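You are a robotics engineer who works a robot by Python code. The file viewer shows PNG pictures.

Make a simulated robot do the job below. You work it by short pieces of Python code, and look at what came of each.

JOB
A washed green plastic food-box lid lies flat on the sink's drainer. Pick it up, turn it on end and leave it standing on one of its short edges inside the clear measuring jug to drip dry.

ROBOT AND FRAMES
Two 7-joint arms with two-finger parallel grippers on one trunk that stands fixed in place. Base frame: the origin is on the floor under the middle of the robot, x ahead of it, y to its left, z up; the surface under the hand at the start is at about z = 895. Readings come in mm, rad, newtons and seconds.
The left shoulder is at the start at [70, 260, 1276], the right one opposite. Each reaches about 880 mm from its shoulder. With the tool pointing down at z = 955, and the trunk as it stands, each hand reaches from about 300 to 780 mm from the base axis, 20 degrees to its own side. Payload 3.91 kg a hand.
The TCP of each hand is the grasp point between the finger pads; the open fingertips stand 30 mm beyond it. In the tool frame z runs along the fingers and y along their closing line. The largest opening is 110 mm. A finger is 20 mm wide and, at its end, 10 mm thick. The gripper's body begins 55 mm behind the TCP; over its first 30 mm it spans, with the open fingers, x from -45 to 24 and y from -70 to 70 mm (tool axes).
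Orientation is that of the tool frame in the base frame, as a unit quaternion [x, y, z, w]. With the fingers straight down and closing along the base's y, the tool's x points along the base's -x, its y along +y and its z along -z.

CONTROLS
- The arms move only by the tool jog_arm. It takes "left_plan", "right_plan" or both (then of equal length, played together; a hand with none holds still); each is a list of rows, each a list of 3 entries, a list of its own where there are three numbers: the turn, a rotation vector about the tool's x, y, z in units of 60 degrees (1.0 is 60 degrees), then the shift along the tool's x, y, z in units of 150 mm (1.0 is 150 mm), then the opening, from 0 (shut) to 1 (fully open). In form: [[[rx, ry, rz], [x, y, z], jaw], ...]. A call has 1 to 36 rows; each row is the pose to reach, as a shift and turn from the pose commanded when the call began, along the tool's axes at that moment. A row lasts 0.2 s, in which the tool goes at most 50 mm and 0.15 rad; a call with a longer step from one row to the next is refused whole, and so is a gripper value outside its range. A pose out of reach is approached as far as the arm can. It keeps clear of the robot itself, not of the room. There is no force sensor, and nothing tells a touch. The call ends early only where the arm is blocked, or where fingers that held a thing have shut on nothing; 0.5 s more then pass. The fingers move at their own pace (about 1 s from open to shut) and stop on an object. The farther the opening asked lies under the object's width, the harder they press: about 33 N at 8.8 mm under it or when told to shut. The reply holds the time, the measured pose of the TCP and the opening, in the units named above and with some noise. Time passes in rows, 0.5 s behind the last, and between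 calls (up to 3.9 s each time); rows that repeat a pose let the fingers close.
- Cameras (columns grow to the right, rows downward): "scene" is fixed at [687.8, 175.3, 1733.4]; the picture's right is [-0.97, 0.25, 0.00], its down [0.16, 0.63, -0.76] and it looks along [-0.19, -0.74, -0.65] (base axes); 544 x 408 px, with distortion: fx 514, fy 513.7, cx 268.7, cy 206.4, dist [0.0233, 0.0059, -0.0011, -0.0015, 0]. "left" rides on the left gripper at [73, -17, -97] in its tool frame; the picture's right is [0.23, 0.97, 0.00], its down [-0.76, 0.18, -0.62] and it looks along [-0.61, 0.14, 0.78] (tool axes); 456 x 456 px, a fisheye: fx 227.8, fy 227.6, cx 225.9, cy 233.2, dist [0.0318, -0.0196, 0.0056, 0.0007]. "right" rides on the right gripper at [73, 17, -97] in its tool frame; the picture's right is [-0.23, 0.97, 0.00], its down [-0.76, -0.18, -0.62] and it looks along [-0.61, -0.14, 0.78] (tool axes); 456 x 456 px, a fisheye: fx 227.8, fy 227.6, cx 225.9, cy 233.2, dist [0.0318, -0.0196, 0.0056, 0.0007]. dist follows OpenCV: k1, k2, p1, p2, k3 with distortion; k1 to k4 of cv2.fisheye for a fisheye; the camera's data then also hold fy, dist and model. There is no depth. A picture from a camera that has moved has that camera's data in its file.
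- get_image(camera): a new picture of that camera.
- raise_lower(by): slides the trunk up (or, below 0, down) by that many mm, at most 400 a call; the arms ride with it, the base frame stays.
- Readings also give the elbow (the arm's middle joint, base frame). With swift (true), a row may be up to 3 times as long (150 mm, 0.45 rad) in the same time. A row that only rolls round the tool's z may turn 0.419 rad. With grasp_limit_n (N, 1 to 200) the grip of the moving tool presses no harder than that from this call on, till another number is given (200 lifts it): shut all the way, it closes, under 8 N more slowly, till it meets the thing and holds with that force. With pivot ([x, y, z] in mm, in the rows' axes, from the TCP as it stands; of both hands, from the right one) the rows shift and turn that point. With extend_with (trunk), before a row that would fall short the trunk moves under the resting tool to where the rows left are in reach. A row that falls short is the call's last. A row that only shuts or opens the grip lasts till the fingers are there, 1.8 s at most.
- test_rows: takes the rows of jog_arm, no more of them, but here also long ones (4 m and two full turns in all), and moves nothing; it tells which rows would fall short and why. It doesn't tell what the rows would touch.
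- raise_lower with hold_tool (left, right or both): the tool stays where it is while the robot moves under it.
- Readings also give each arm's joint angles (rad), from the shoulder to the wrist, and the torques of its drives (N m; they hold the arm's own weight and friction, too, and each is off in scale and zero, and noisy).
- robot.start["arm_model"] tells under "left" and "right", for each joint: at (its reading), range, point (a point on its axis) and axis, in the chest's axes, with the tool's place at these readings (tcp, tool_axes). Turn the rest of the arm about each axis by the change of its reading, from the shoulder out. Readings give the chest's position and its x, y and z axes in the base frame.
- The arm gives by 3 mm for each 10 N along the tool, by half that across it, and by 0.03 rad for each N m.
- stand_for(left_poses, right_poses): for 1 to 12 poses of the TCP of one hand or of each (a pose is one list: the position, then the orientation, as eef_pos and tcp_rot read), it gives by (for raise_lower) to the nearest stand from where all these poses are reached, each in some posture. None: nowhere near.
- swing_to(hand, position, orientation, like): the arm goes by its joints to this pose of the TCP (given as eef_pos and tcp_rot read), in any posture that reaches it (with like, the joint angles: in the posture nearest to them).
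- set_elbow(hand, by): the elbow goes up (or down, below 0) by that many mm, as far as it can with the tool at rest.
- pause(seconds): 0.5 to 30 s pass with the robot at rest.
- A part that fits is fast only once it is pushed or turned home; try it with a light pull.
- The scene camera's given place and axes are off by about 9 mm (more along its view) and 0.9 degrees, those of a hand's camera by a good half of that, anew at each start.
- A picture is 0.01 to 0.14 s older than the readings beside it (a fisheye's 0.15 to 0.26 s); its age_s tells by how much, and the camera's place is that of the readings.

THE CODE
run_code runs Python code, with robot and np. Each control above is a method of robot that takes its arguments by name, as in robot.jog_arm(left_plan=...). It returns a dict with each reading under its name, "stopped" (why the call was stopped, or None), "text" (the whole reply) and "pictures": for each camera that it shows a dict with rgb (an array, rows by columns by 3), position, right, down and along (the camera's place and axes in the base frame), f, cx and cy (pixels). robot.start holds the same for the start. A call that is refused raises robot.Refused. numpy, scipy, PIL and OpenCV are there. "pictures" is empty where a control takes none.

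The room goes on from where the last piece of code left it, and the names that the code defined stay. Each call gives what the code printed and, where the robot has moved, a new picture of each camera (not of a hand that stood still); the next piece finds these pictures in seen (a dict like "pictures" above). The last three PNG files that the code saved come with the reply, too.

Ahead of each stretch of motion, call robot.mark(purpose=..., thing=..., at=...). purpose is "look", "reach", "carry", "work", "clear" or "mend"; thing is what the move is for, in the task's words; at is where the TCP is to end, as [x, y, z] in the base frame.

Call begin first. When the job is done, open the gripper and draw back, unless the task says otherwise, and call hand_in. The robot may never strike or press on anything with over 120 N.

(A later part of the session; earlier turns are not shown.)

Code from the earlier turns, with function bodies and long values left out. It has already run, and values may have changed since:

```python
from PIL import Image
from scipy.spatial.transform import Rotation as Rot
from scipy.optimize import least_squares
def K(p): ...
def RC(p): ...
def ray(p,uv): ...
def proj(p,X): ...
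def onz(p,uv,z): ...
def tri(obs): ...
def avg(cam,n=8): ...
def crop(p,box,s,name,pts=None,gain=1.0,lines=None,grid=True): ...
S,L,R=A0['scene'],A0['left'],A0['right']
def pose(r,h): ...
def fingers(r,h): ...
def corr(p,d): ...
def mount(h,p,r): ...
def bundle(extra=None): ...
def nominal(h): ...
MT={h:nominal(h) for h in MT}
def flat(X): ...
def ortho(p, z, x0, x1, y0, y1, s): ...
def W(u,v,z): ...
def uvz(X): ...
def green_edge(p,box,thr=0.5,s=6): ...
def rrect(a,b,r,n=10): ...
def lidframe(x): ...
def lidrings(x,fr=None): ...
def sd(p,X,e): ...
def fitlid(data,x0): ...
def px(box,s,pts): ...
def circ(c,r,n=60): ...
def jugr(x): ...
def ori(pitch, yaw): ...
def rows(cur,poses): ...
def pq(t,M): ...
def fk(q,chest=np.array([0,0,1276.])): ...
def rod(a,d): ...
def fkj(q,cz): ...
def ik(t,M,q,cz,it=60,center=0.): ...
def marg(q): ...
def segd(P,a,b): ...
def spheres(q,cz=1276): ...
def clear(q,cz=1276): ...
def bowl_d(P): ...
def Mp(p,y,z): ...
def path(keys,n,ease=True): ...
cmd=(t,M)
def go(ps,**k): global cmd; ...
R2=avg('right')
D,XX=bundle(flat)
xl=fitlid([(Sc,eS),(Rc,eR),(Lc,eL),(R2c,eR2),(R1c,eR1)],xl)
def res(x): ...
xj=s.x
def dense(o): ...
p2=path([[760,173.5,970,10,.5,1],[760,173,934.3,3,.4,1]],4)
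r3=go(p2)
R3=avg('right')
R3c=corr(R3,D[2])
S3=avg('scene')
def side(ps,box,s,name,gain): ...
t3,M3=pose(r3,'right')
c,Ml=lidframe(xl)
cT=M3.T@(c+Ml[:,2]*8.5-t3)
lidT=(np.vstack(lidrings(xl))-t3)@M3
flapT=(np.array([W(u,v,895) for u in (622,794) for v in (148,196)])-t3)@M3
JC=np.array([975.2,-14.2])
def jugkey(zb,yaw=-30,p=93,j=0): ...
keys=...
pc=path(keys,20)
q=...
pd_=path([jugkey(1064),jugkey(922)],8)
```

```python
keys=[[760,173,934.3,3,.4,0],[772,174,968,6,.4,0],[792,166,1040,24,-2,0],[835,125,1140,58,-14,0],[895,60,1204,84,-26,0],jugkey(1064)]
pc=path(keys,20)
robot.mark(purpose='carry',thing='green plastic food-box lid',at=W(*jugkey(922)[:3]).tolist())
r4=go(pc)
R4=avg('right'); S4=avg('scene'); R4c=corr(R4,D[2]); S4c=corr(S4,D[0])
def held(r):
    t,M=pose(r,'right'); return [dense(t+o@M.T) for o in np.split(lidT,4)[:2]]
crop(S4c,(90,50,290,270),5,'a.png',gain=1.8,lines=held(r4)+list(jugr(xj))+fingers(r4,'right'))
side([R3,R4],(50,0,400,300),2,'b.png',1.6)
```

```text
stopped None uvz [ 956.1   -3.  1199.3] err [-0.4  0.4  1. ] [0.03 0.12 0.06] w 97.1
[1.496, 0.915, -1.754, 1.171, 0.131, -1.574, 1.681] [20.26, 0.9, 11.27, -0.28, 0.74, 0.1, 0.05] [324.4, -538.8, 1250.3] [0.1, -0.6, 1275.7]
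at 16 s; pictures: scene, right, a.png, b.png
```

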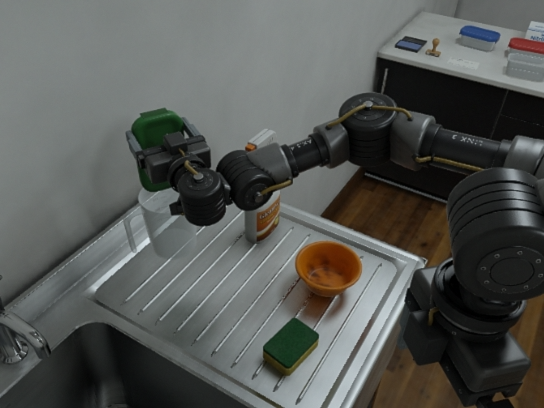

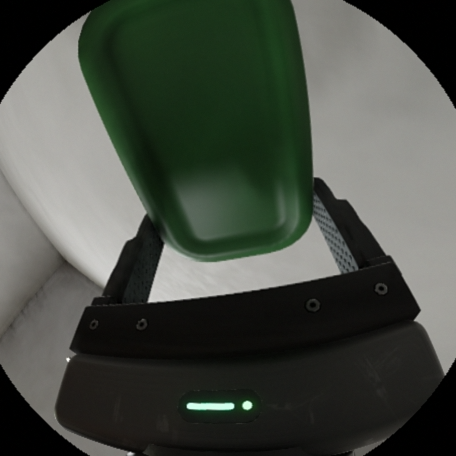

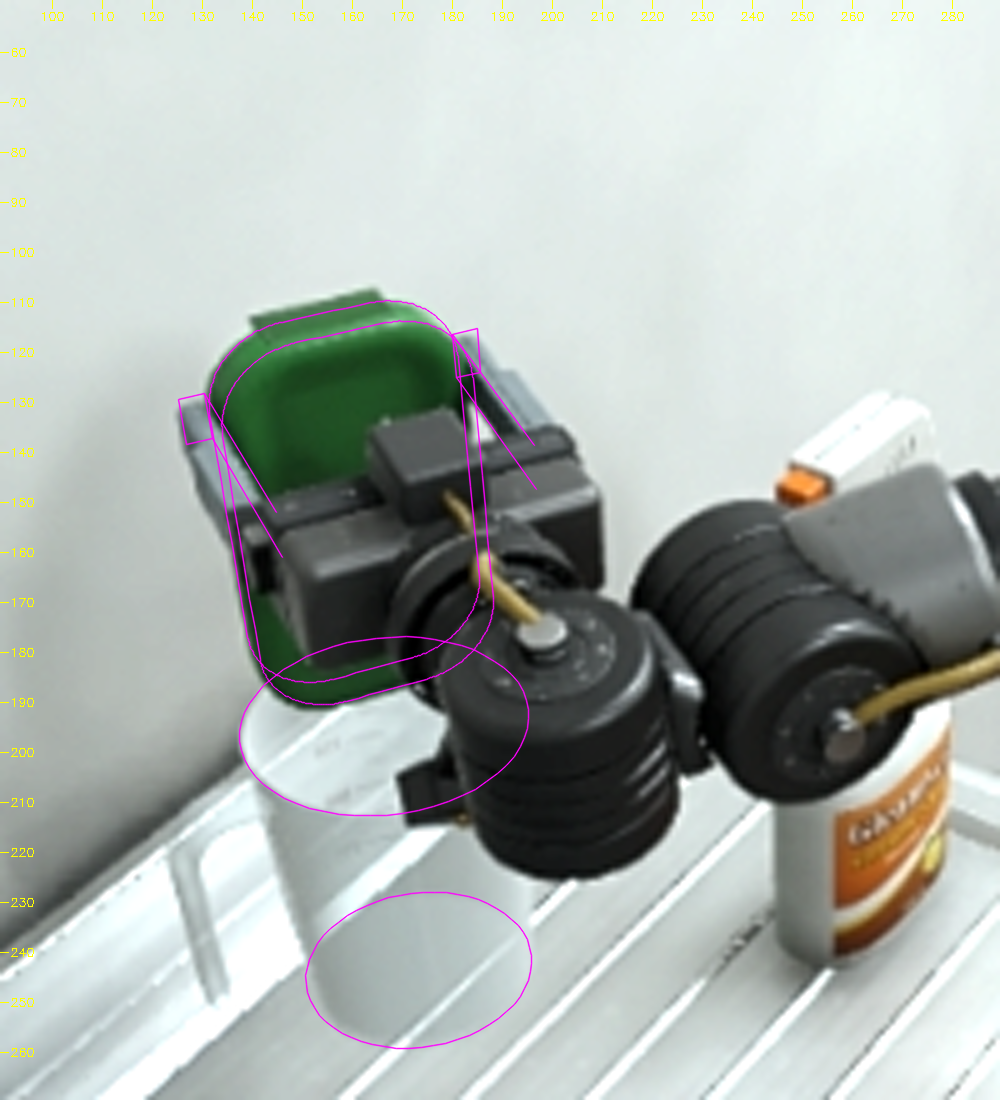

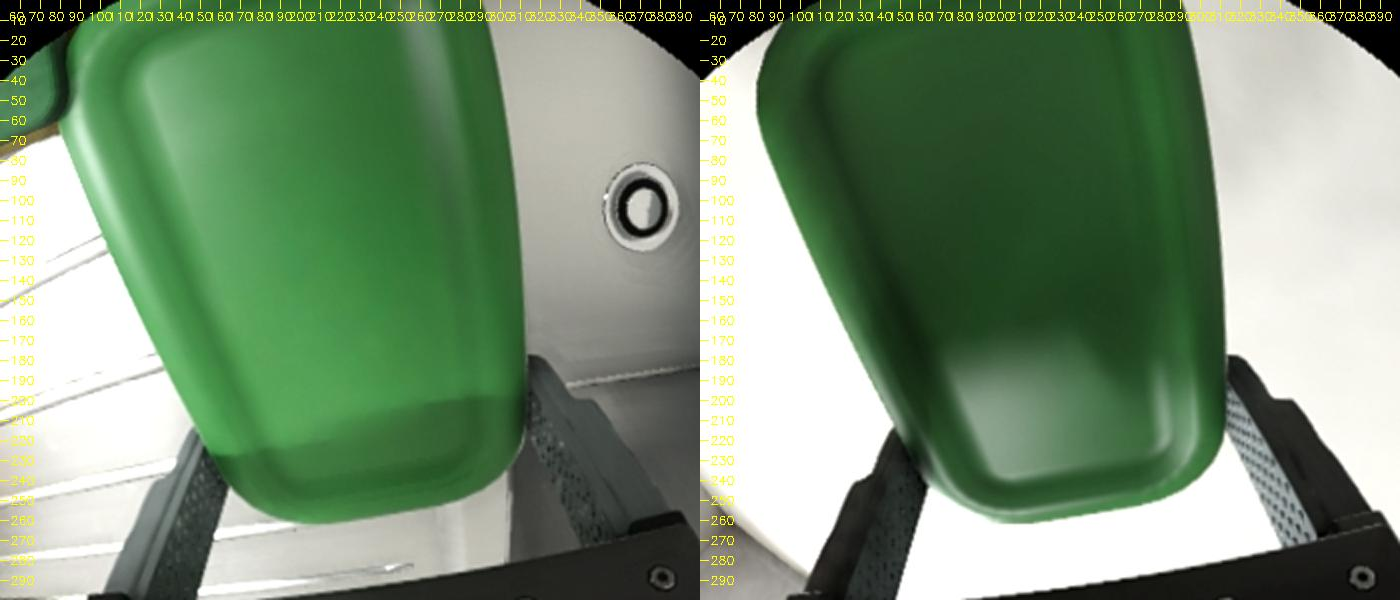

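```python
q=np.array(r4['right_joint angles']); mn=999
for t,M,j in path([jugkey(1064),jugkey(920)],8):
    q,e=ik(t,M,q,1276); c_=clear(q)[0]; P=fkj(q,1276)[2]; mn=min(mn,c_[:2].min())
    print(uvz(t).round(),c_.round(),P[4].round(),P[5].round())
if mn>30:
    r5=go(path([jugkey(1064),jugkey(958)],7))
    R5=avg('right'); S5=avg('scene'); R5c=corr(R5,D[2]); S5c=corr(S5,D[0])
    crop(S5c,(90,100,290,290),5,'a.png',gain=1.8,lines=list(jugr(xj)))
    crop(R5c,(0,0,456,320),3,'b.png',gain=1.3,lines=[jugr(xj)[0]])
    crop(R5c,(0,0,456,320),3,'c.png',gain=1.3)
```

```text
[ 957.   -3. 1187.] [ 76.  63.  64. 266. 182.] [ 550. -515. 1187.] [ 625. -495. 1177.]
[ 957.   -3. 1170.] [ 71.  58.  56. 264. 171.] [ 550. -514. 1172.] [ 625. -495. 1160.]
[ 957.   -3. 1149.] [ 67.  55.  47. 262. 157.] [ 551. -513. 1153.] [ 625. -495. 1139.]
[ 957.   -3. 1126.] [ 67.  56.  41. 260. 141.] [ 551. -512. 1132.] [ 625. -495. 1116.]
[ 957.   -3. 1103.] [ 67.  61.  25. 257. 125.] [ 551. -511. 1111.] [ 625. -495. 1093.]
[ 957.   -3. 1082.] [ 67.  69.   8. 254. 110.] [ 551. -509. 1091.] [ 625. -495. 1072.]
[ 957.   -3. 1065.] [ 67.  78.  -5. 251.  98.] [ 551. -508. 1076.] [ 625. -495. 1055.]
[ 957.   -3. 1054.] [ 67.  84. -12. 250.  90.] [ 551. -507. 1066.] [ 625. -495. 1044.]
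stopped None uvz [ 957.1   -5.2 1091.1] err [ 0.6 -1.8 -1.2] [ 0.13 -0.03 -0.  ] w 97.1
[1.304, 0.824, -1.789, 0.997, 0.23, -1.513, 1.792] [20.31, 4.23, 9.93, -0.92, 0.74, -0.19, 0.03] [337.9, -517.5, 1197.6] [0.2, -0.9, 1275.7]
at 18 s; pictures: scene, right, a.png, b.png, c.png
```

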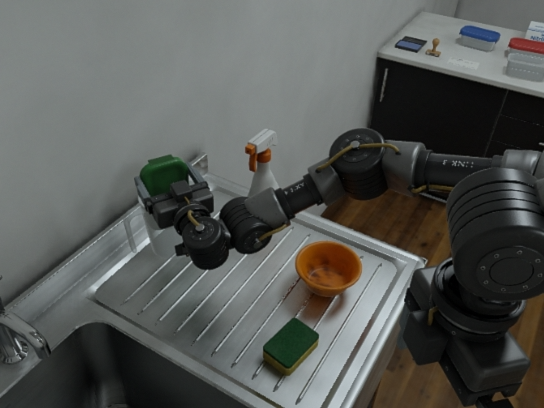

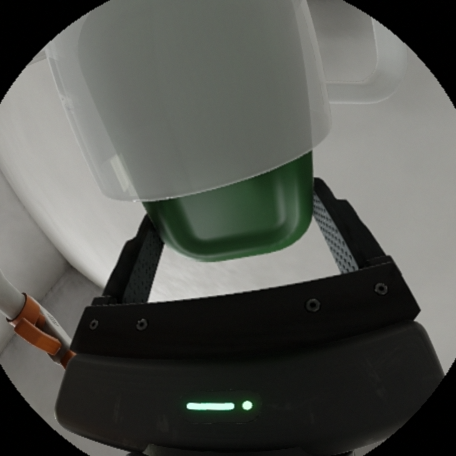

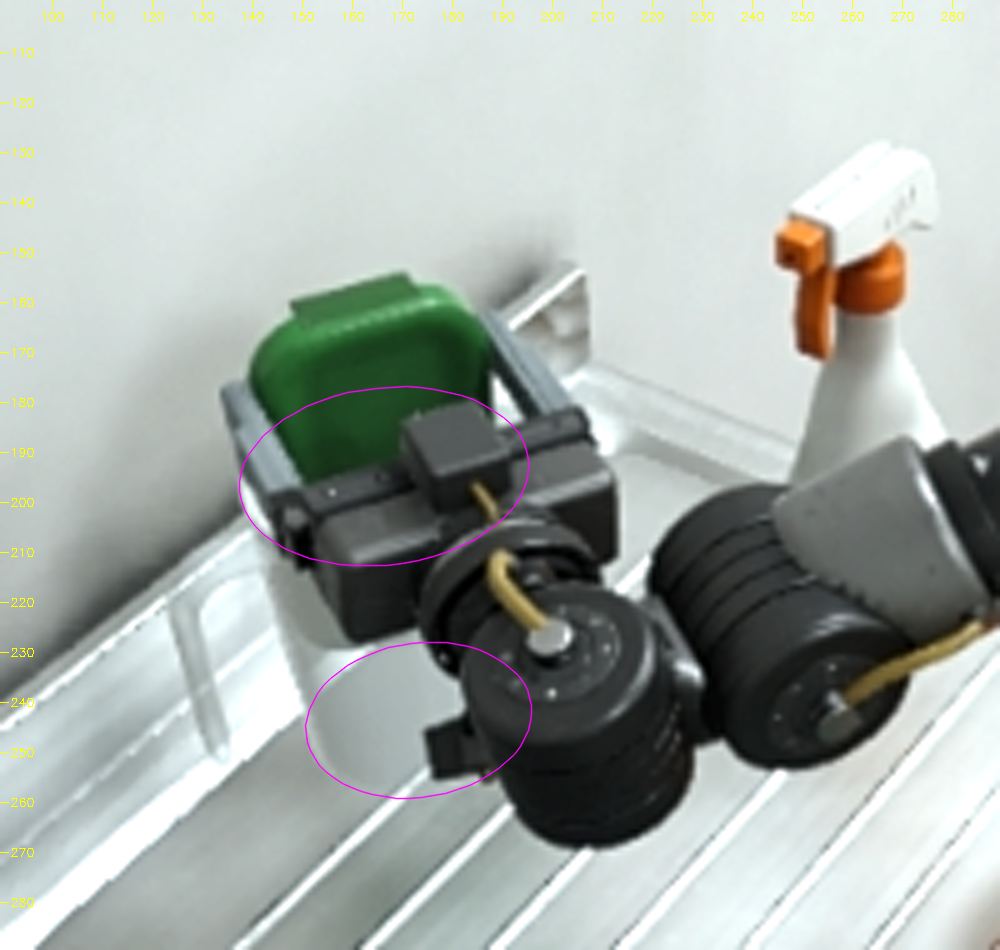

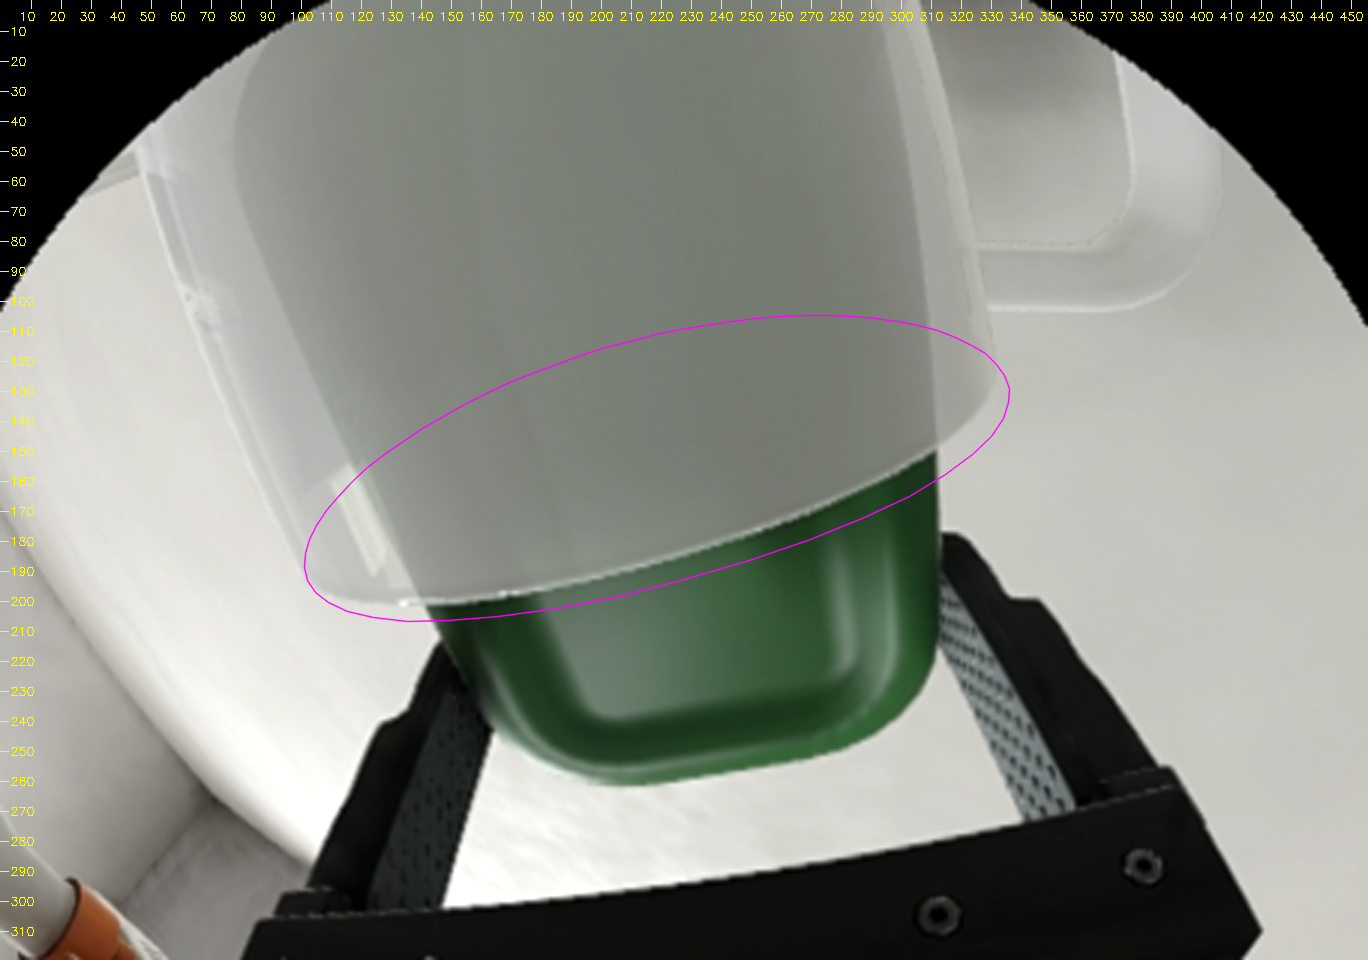

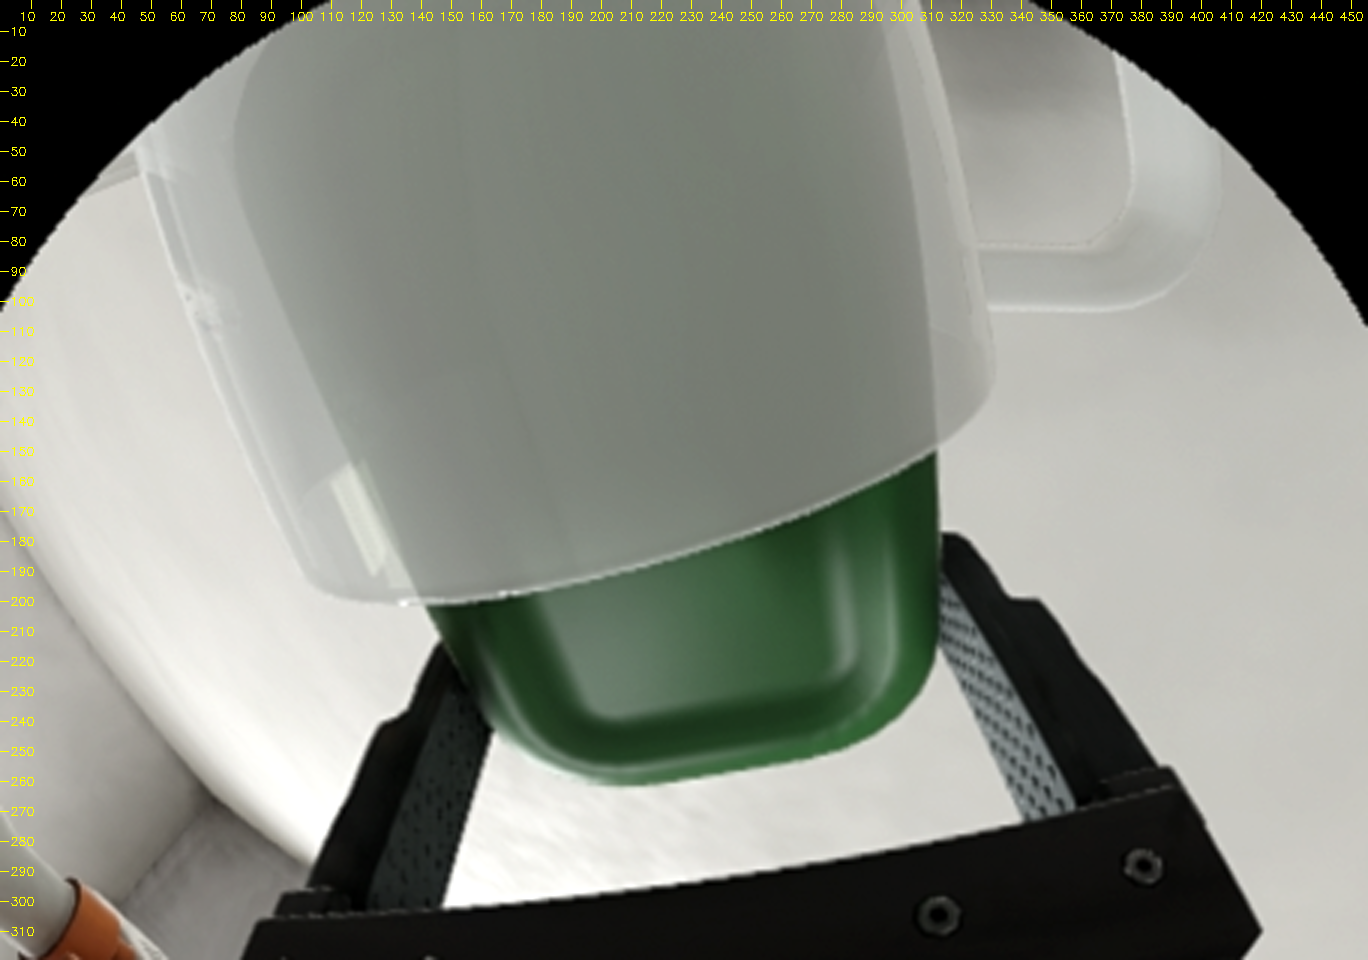

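```python
rim5=px(np.array((0,0)),3,[(304,568),(325,593),(380,603),(450,603),(520,594),(620,573),(720,546),(820,510),(900,472),(955,436),(985,402),(996,362)])
t5,M5=pose(r5,'right')
for rr in (58,59,59.5):
    s=least_squares(lambda x:sd(R5c,circ(W(*x),rr,200),rim5),xj[:3])
    print(rr,s.x.round(1),s.fun.std().round(2),'rim centre in tool',(M5.T@(W(*s.x)-t5)).round(1))
print('lid centre',uvz(t5+M5@cT).round(1))
# jug unmoved?
side([S,S5],(115,190,200,270),8,'a.png',1.8)
e4=green_edge(R4,(60,0,330,275)); e4=e4[(e4[:,1]>4)&~((e4[:,1]>170)&(e4[:,0]>305))&~((e4[:,1]>208)&(e4[:,0]<168))&~((e4[:,1]<25)&(e4[:,0]<150))][::4]
t4,M4=pose(r4,'right')
s=least_squares(lambda x:sd(R4c,t4+(lidT@Rot.from_rotvec([0,0,x[3]]).as_matrix().T+x[:3])@M4.T,e4),[0,0,0,0],loss='soft_l1'); print('lid shift in tool',s.x.round(3),s.fun.std())
```

```text
58 [ 973.9  -14.4 1039.4] 0.77 rim centre in tool [52.7  0.3 16.5]
59 [ 975.5  -15.6 1039.9] 0.77 rim centre in tool [52.2  0.  18.4]
59.5 [ 976.3  -16.2 1040.2] 0.77 rim centre in tool [52.  -0.1 19.4]
lid centre [ 975.9  -15.9 1040.3]
lid shift in tool [ 0.99   4.155 -1.161 -0.038] 2.686285638548247
at 18 s; pictures: a.png
```

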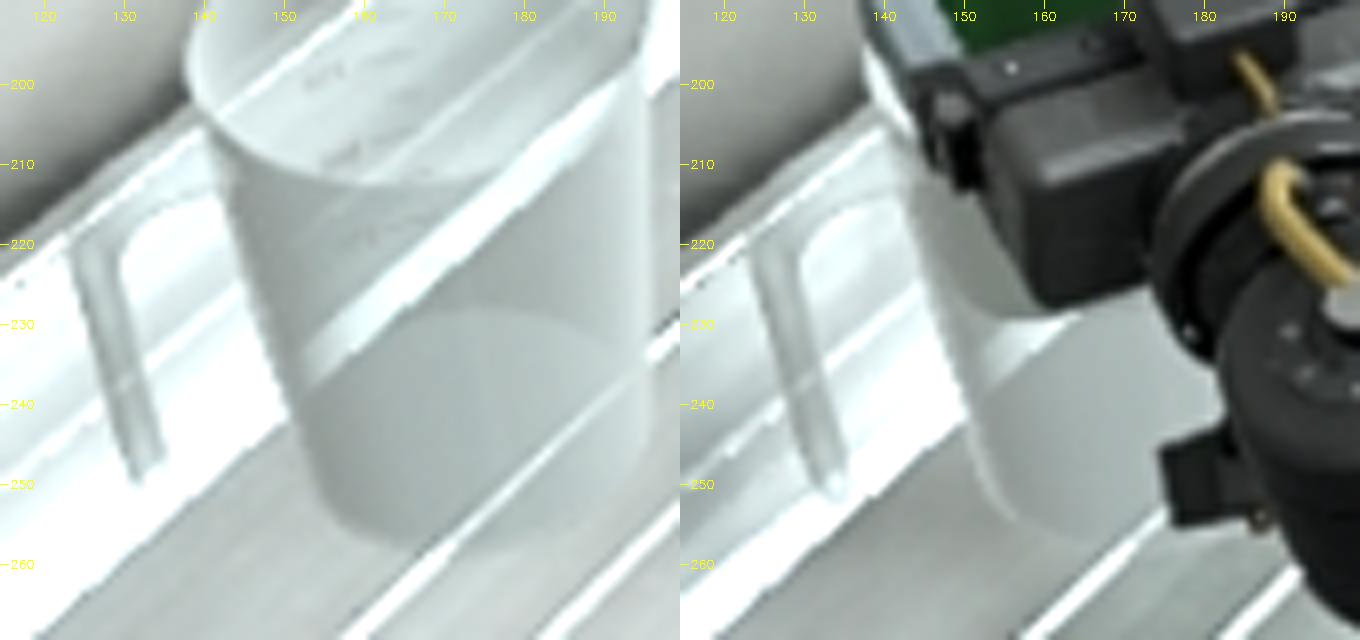

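```python
m=corr(MT['right'],D[2]); o=m['position']; print(o)
def onT(uv,z):
    d=ray(m,uv); return o+d*((z-o[2])/d[:,2])[:,None]
z0=np.array((0,0))
print('lid -y',onT(px(z0,3,[(243,205),(320,390),(425,605)]),18).round(1))
print('lid +y',onT(px(z0,3,[(875,10),(912,200),(936,450)]),18).round(1))
cy=W(975.5,-15.6,0)
for nm,pp in (('-y',[(135,150),(180,290),(240,440),(290,540)]),('+y',[(922,10),(958,130),(978,230),(990,330)])):
    d=ray(R5c,px(z0,3,pp)); oc=R5c['position']
    s_=((cy-oc)[:2]@d[:,:2].T)/(d[:,:2]**2).sum(1); P=oc+d*s_[:,None]
    print('jug',nm,np.c_[np.hypot(*(P-cy)[:,:2].T),P[:,2]].round(1).tolist())
```

```text
[ 76.98731812  14.20723784 -96.29975664]
lid -y [[108.4 -54.9  18. ]
 [ 70.4 -53.5  18. ]
 [ 22.7 -51.9  18. ]]
lid +y [[109.2  50.8  18. ]
 [ 76.6  50.6  18. ]
 [ 32.8  50.   18. ]]
jug -y [[55.6, 975.3], [56.8, 996.5], [57.9, 1018.8], [58.4, 1034.8]]
jug +y [[55.3, 987.7], [57.0, 1004.8], [57.9, 1018.6], [58.5, 1032.7]]
at 18 s; pictures: none, as the robot has not moved
```

```python
robot.mark(purpose='carry',thing='green plastic food-box lid',at=W(*jugkey(919.3)[:3]).tolist())
r6=go(path([jugkey(958),jugkey(919.3)],4))
R6=avg('right'); S6=avg('scene'); R6c=corr(R6,D[2])
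side([S5,S6],(115,150,220,270),7,'a.png',1.8)
crop(R6c,(0,0,456,330),3,'b.png',gain=1.4)
```

```text
stopped None uvz [ 958.1   -3.3 1052.8] err [ 1.6  0.2 -0.8] [-0.01 -0.22  0.13] w 97.1
[1.227, 0.768, -1.777, 0.885, 0.251, -1.468, 1.829] [20.17, 3.74, 9.11, -1.18, 0.77, 0.06, 0.05] [344.4, -504.6, 1170.2] [0.2, -0.9, 1275.7]
at 20 s; pictures: scene, right, a.png, b.png
```

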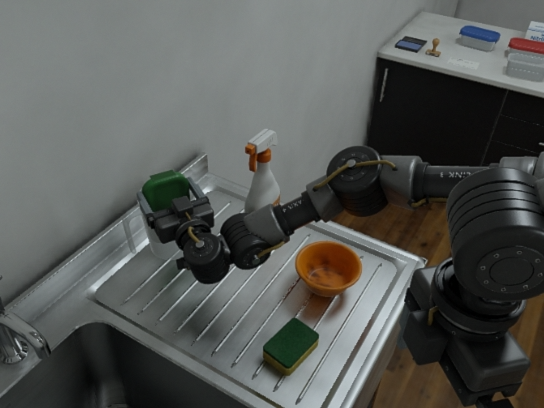

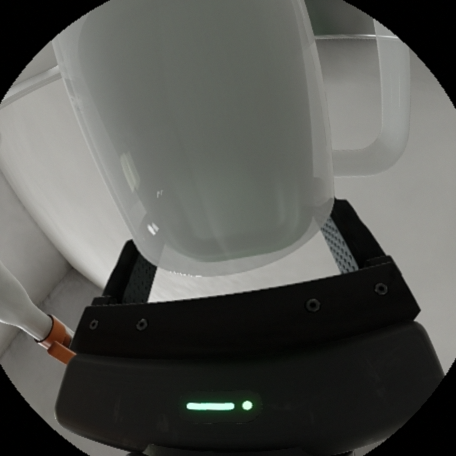

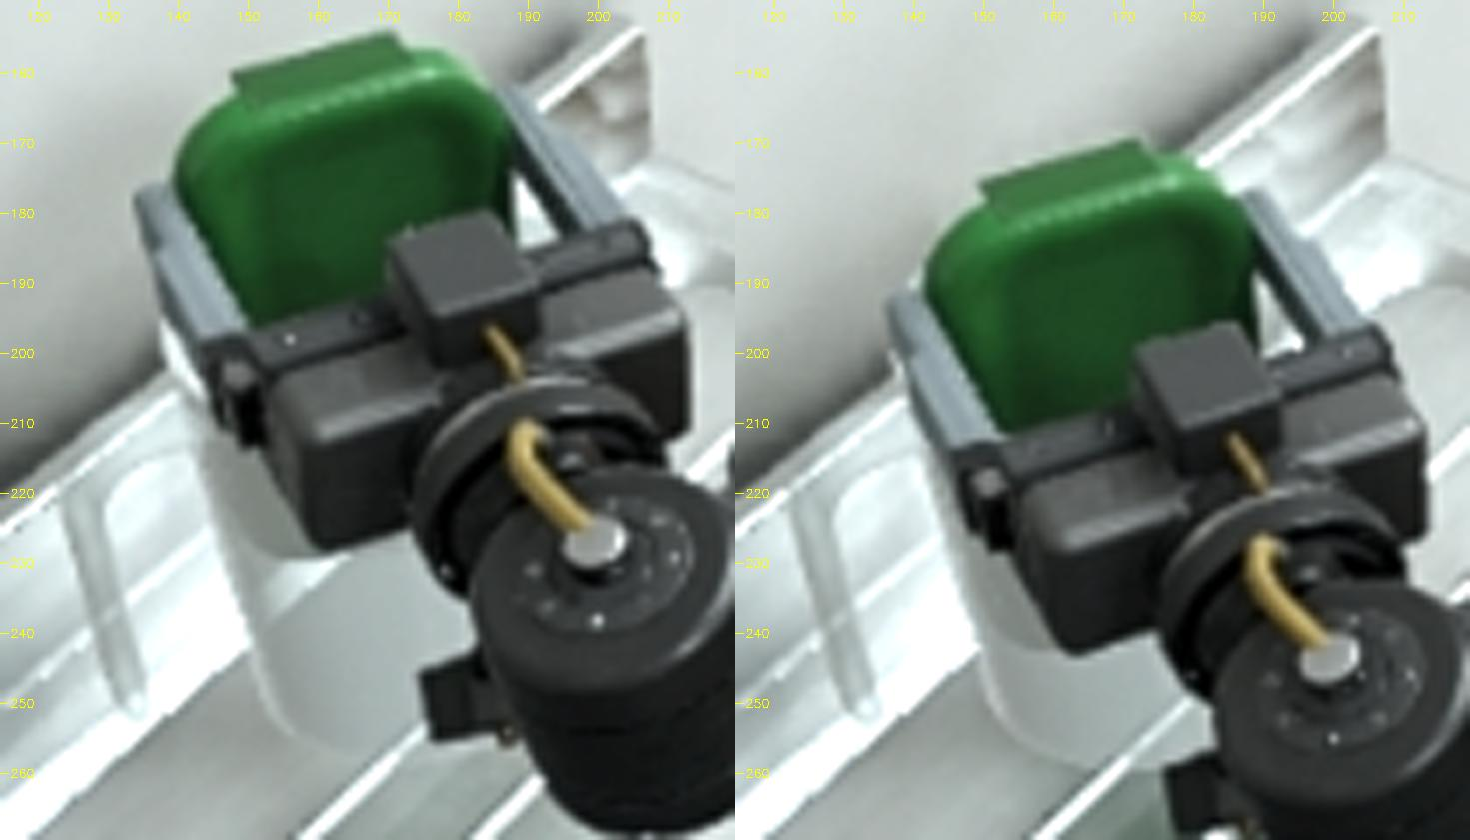

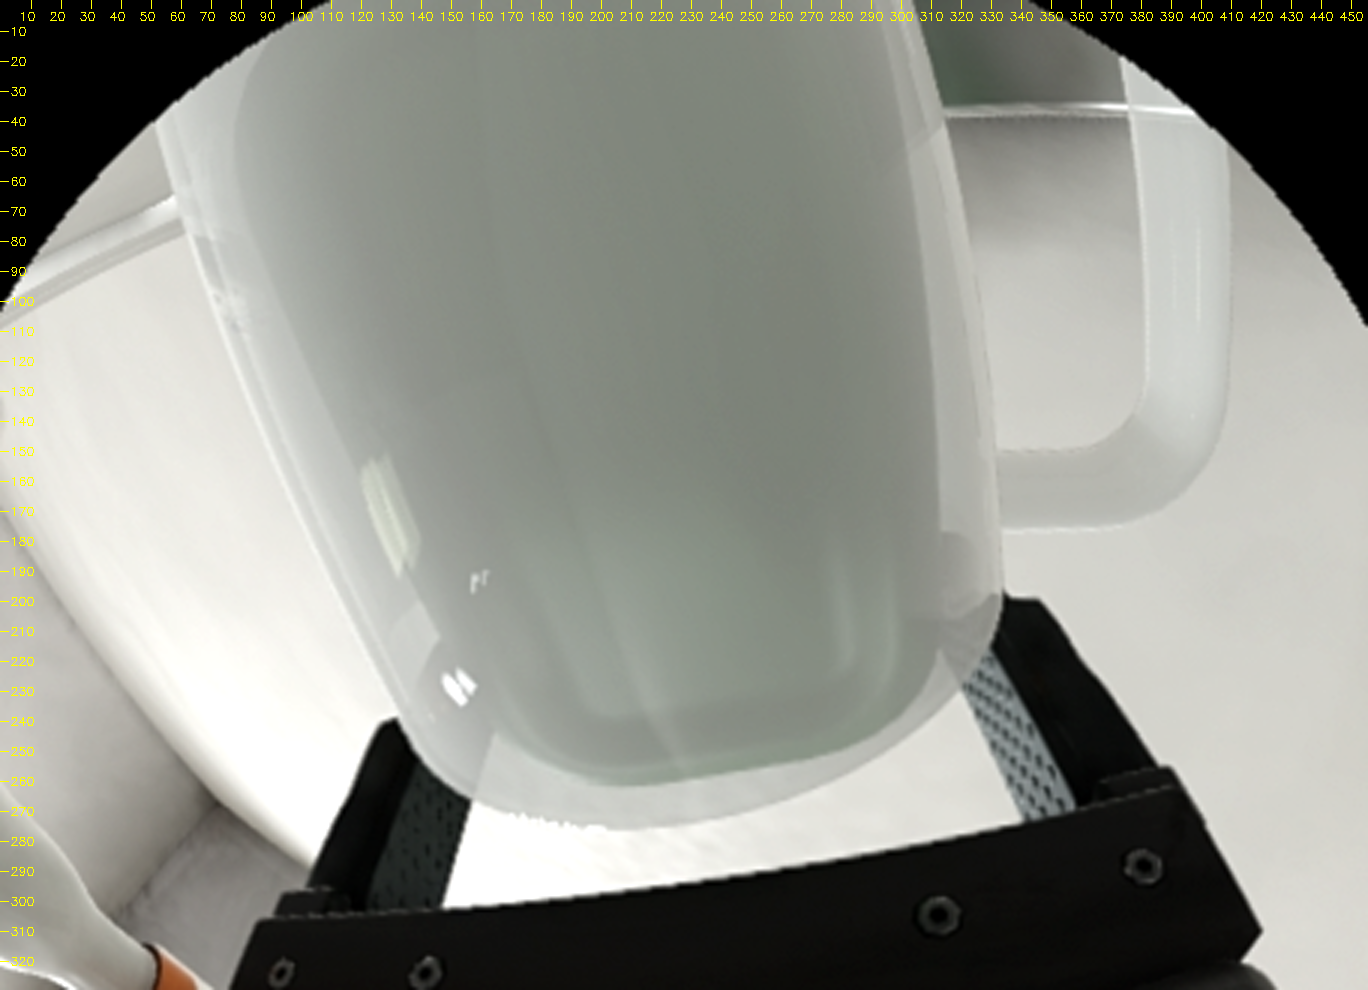

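```python
k0=np.array(jugkey(919.3,j=1)); back=-uvz(ori(90,-30)[:,2])
k1=k0.copy(); k1[:3]+=back*45+[0,0,20]
k2=k0.copy(); k2[:3]+=back*125+[0,0,80]; k2[3]=80
pr=[(cmd[0],cmd[1],1.)]+path([k0,k1,k2],6)
q=np.array(r6['right_joint angles']); mn=999
for t,M,j in pr:
    q,e=ik(t,M,q,1276); c_=clear(q)[0]; mn=min(mn,c_[[0,1,3,4]].min()); print(c_.round())
tx=robot.test_rows(right_plan=rows(cmd,pr))['text']; print(tx)
if mn>40 and 'every row' in tx:
    robot.mark(purpose='clear',thing='green plastic food-box lid',at=pr[-1][0].tolist())
    r7=go(pr)
    R7=avg('right'); S7=avg('scene'); R7c=corr(R7,D[2]); S7c=corr(S7,D[0])
    side([S,S7],(115,150,220,270),7,'a.png',1.7)
    crop(R7c,(100,0,380,220),4,'b.png',gain=1.4)
```

```text
[ 67.  85. -12. 250.  88.]
[ 68.  85.  -5. 252.  94.]
[ 72.  79.  13. 254. 105.]
[ 78.  75.  38. 256. 119.]
[ 84.  71.  64. 259. 134.]
[ 91.  71.  86. 242. 144.]
[ 96.  73. 100. 226. 150.]
every row is in reach
stopped None uvz [ 848.5   56.6 1134.3] err [ 0.3 -2.5  0.7] [0.18 0.02 0.27] w 109.8
[1.314, 0.883, -1.56, 1.504, 0.305, -1.906, 1.524] [18.64, 3.38, 12.56, 0.58, 0.58, 0.27, 0.02] [326.1, -532.5, 1209.4] [0.1, -0.7, 1275.7]
at 22 s; pictures: scene, right, a.png, b.png
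```

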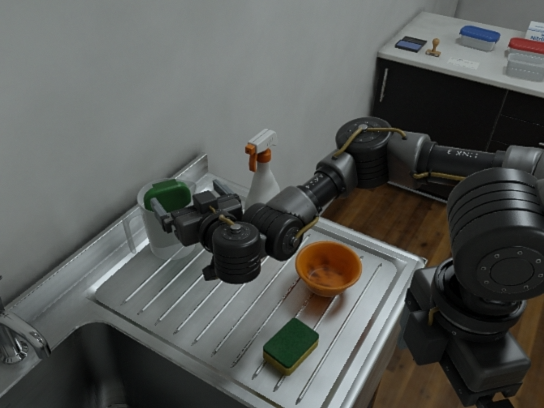

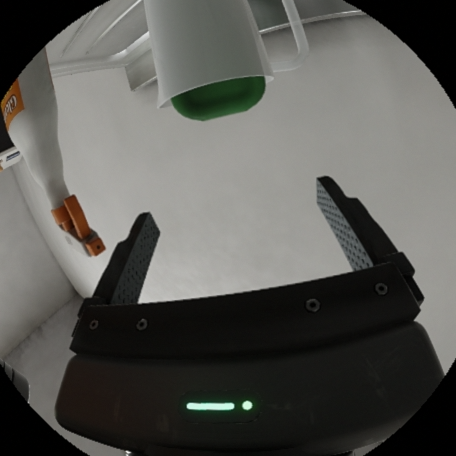

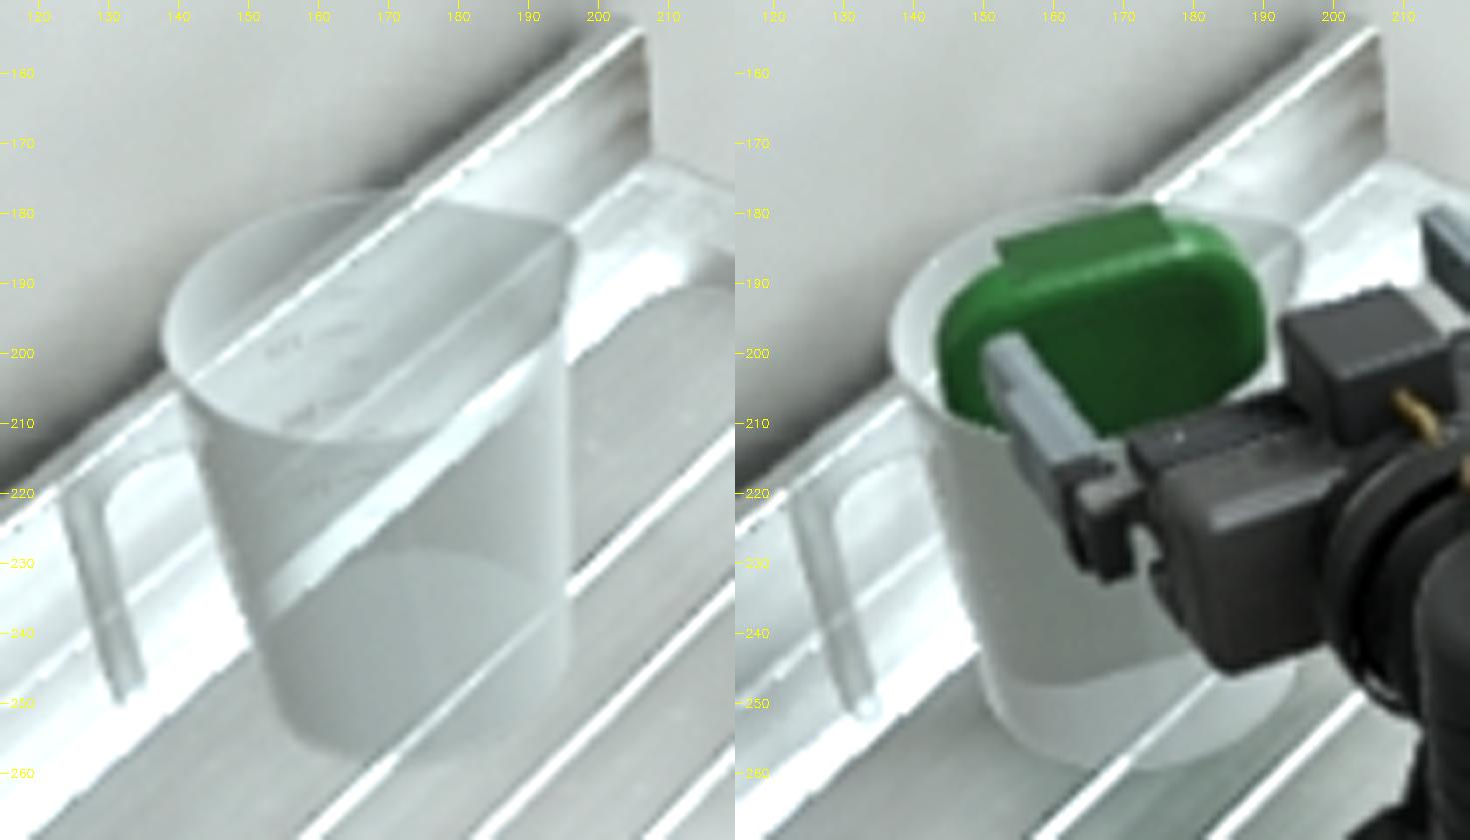

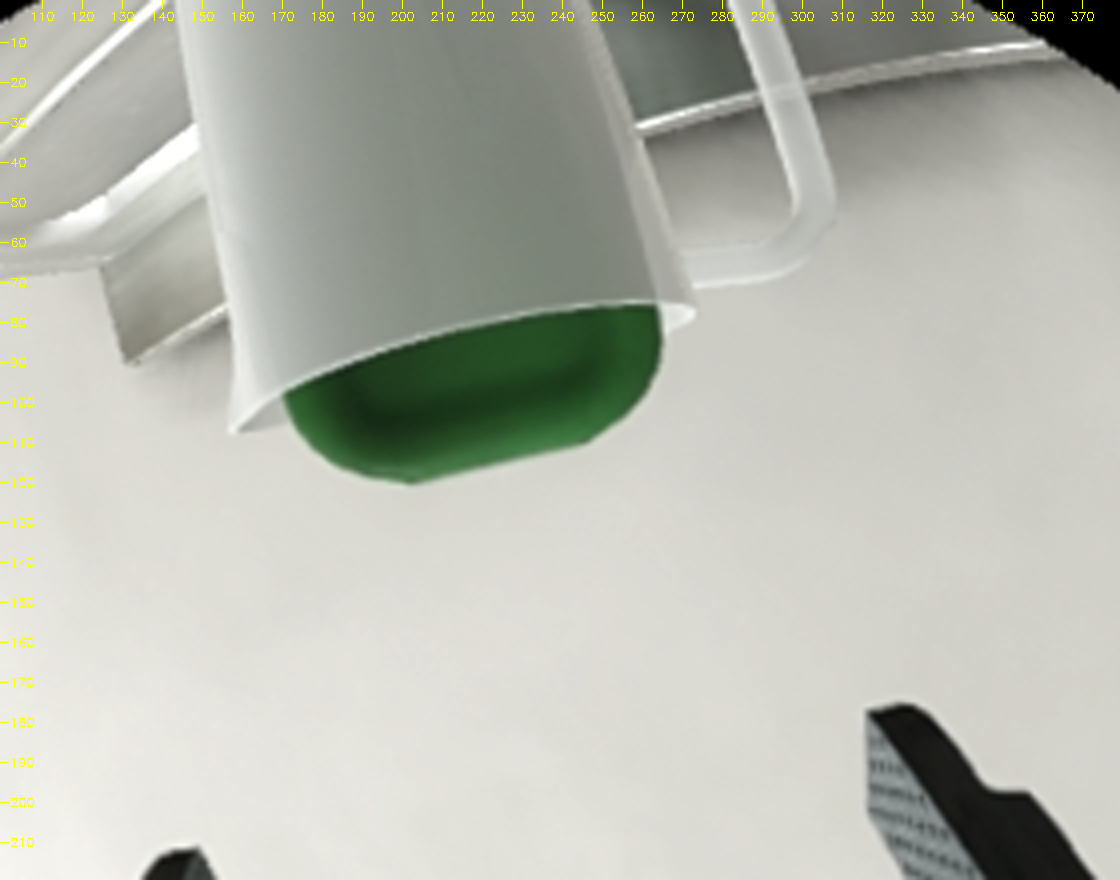

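```python
e7=px(np.array((100,0)),4,[(285,400),(305,440),(335,466),(380,480),(610,427),(645,390),(661,350),(660,310),(630,190),(600,70)])
s7=px(np.array((115,150)),7,np.array([(937,350),(945,310),(975,277),(1200,220),(1238,240),(1260,285),(1266,340),(942,400),(975,600),(1000,665),(1045,685),(1110,675),(1170,660)])-[735,0])
loc=np.vstack(lidrings(xl,(np.array([0,0,-8.5]),np.eye(3))))
t6,M6=pose(r6,'right'); Mb=M6@M3.T@Ml; cb=t6+M6@cT
def X_(x): return cb+x[:3]+loc@(Rot.from_rotvec(x[3:]).as_matrix()@Mb).T
s=least_squares(lambda x:np.r_[sd(R7c,X_(x),e7),sd(S7c,X_(x),s7)],[0,0,-20,0,0,0],x_scale=[1,1,1,.01,.01,.01])
X=X_(s.x); ax=(Rot.from_rotvec(s.x[3:]).as_matrix()@Mb)[:,0]
print('shift',s.x[:3].round(1),'z range',X[:,2].min().round(1),X[:,2].max().round(1),'lean deg',np.degrees(np.arccos(abs(ax[2]))).round(1),s.fun.std())
side([S,S7],(110,110,380,400),3,'a.png',1.4)
```

```text
shift [ -2.1   4.3 -14.8] z range 903.1 1071.4 lean deg 1.7 0.6165353934201722
at 22 s; pictures: a.png
```

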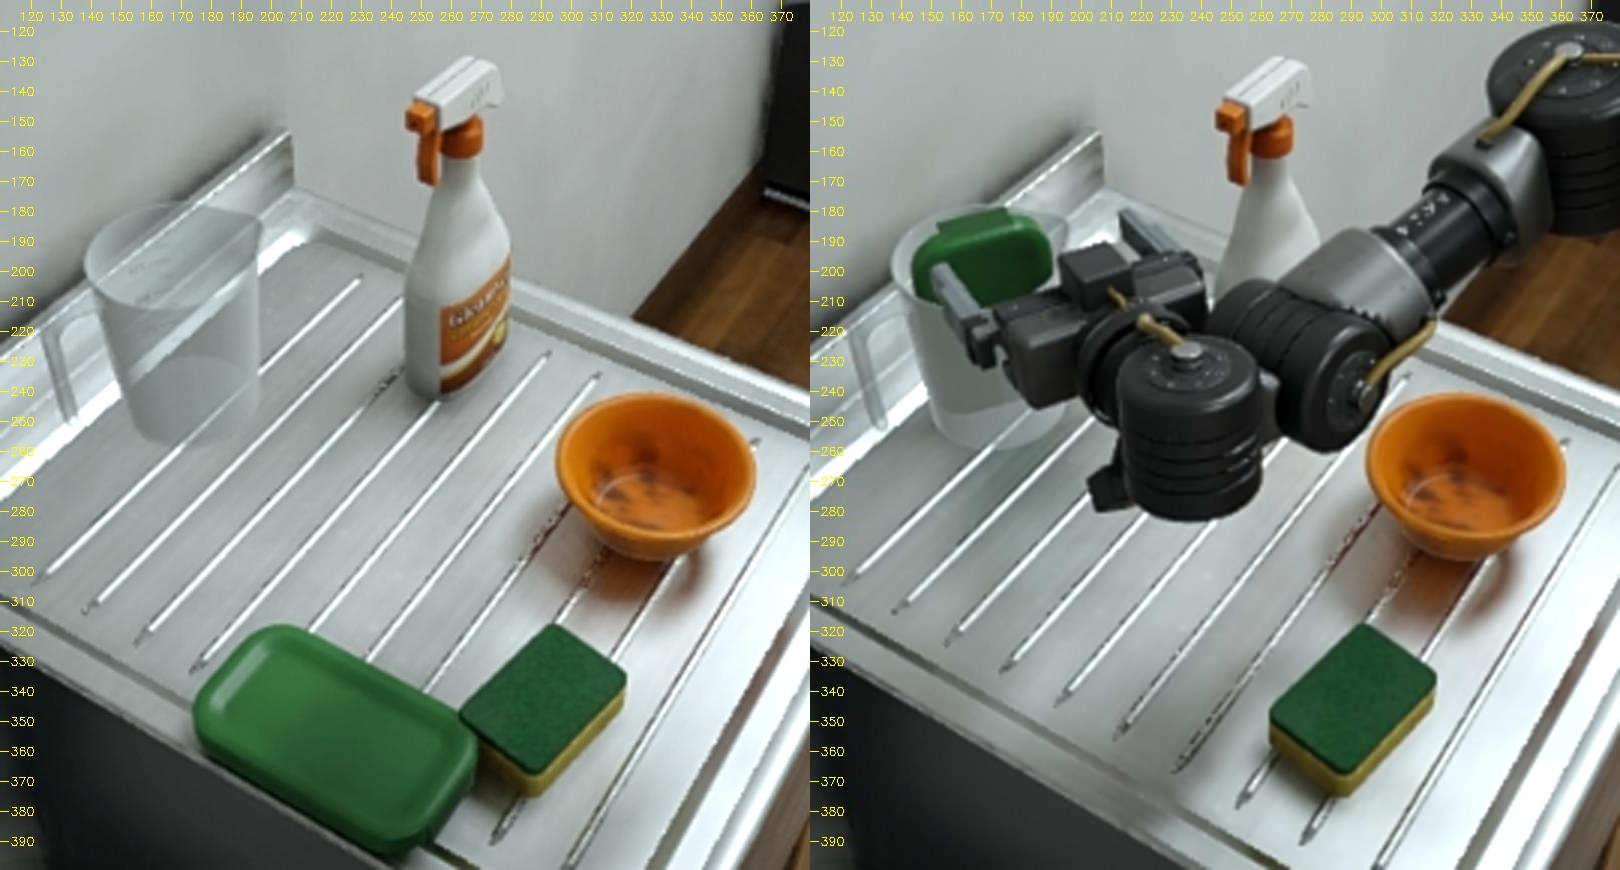

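Request:
hand_in()

```text
Handed in.
```

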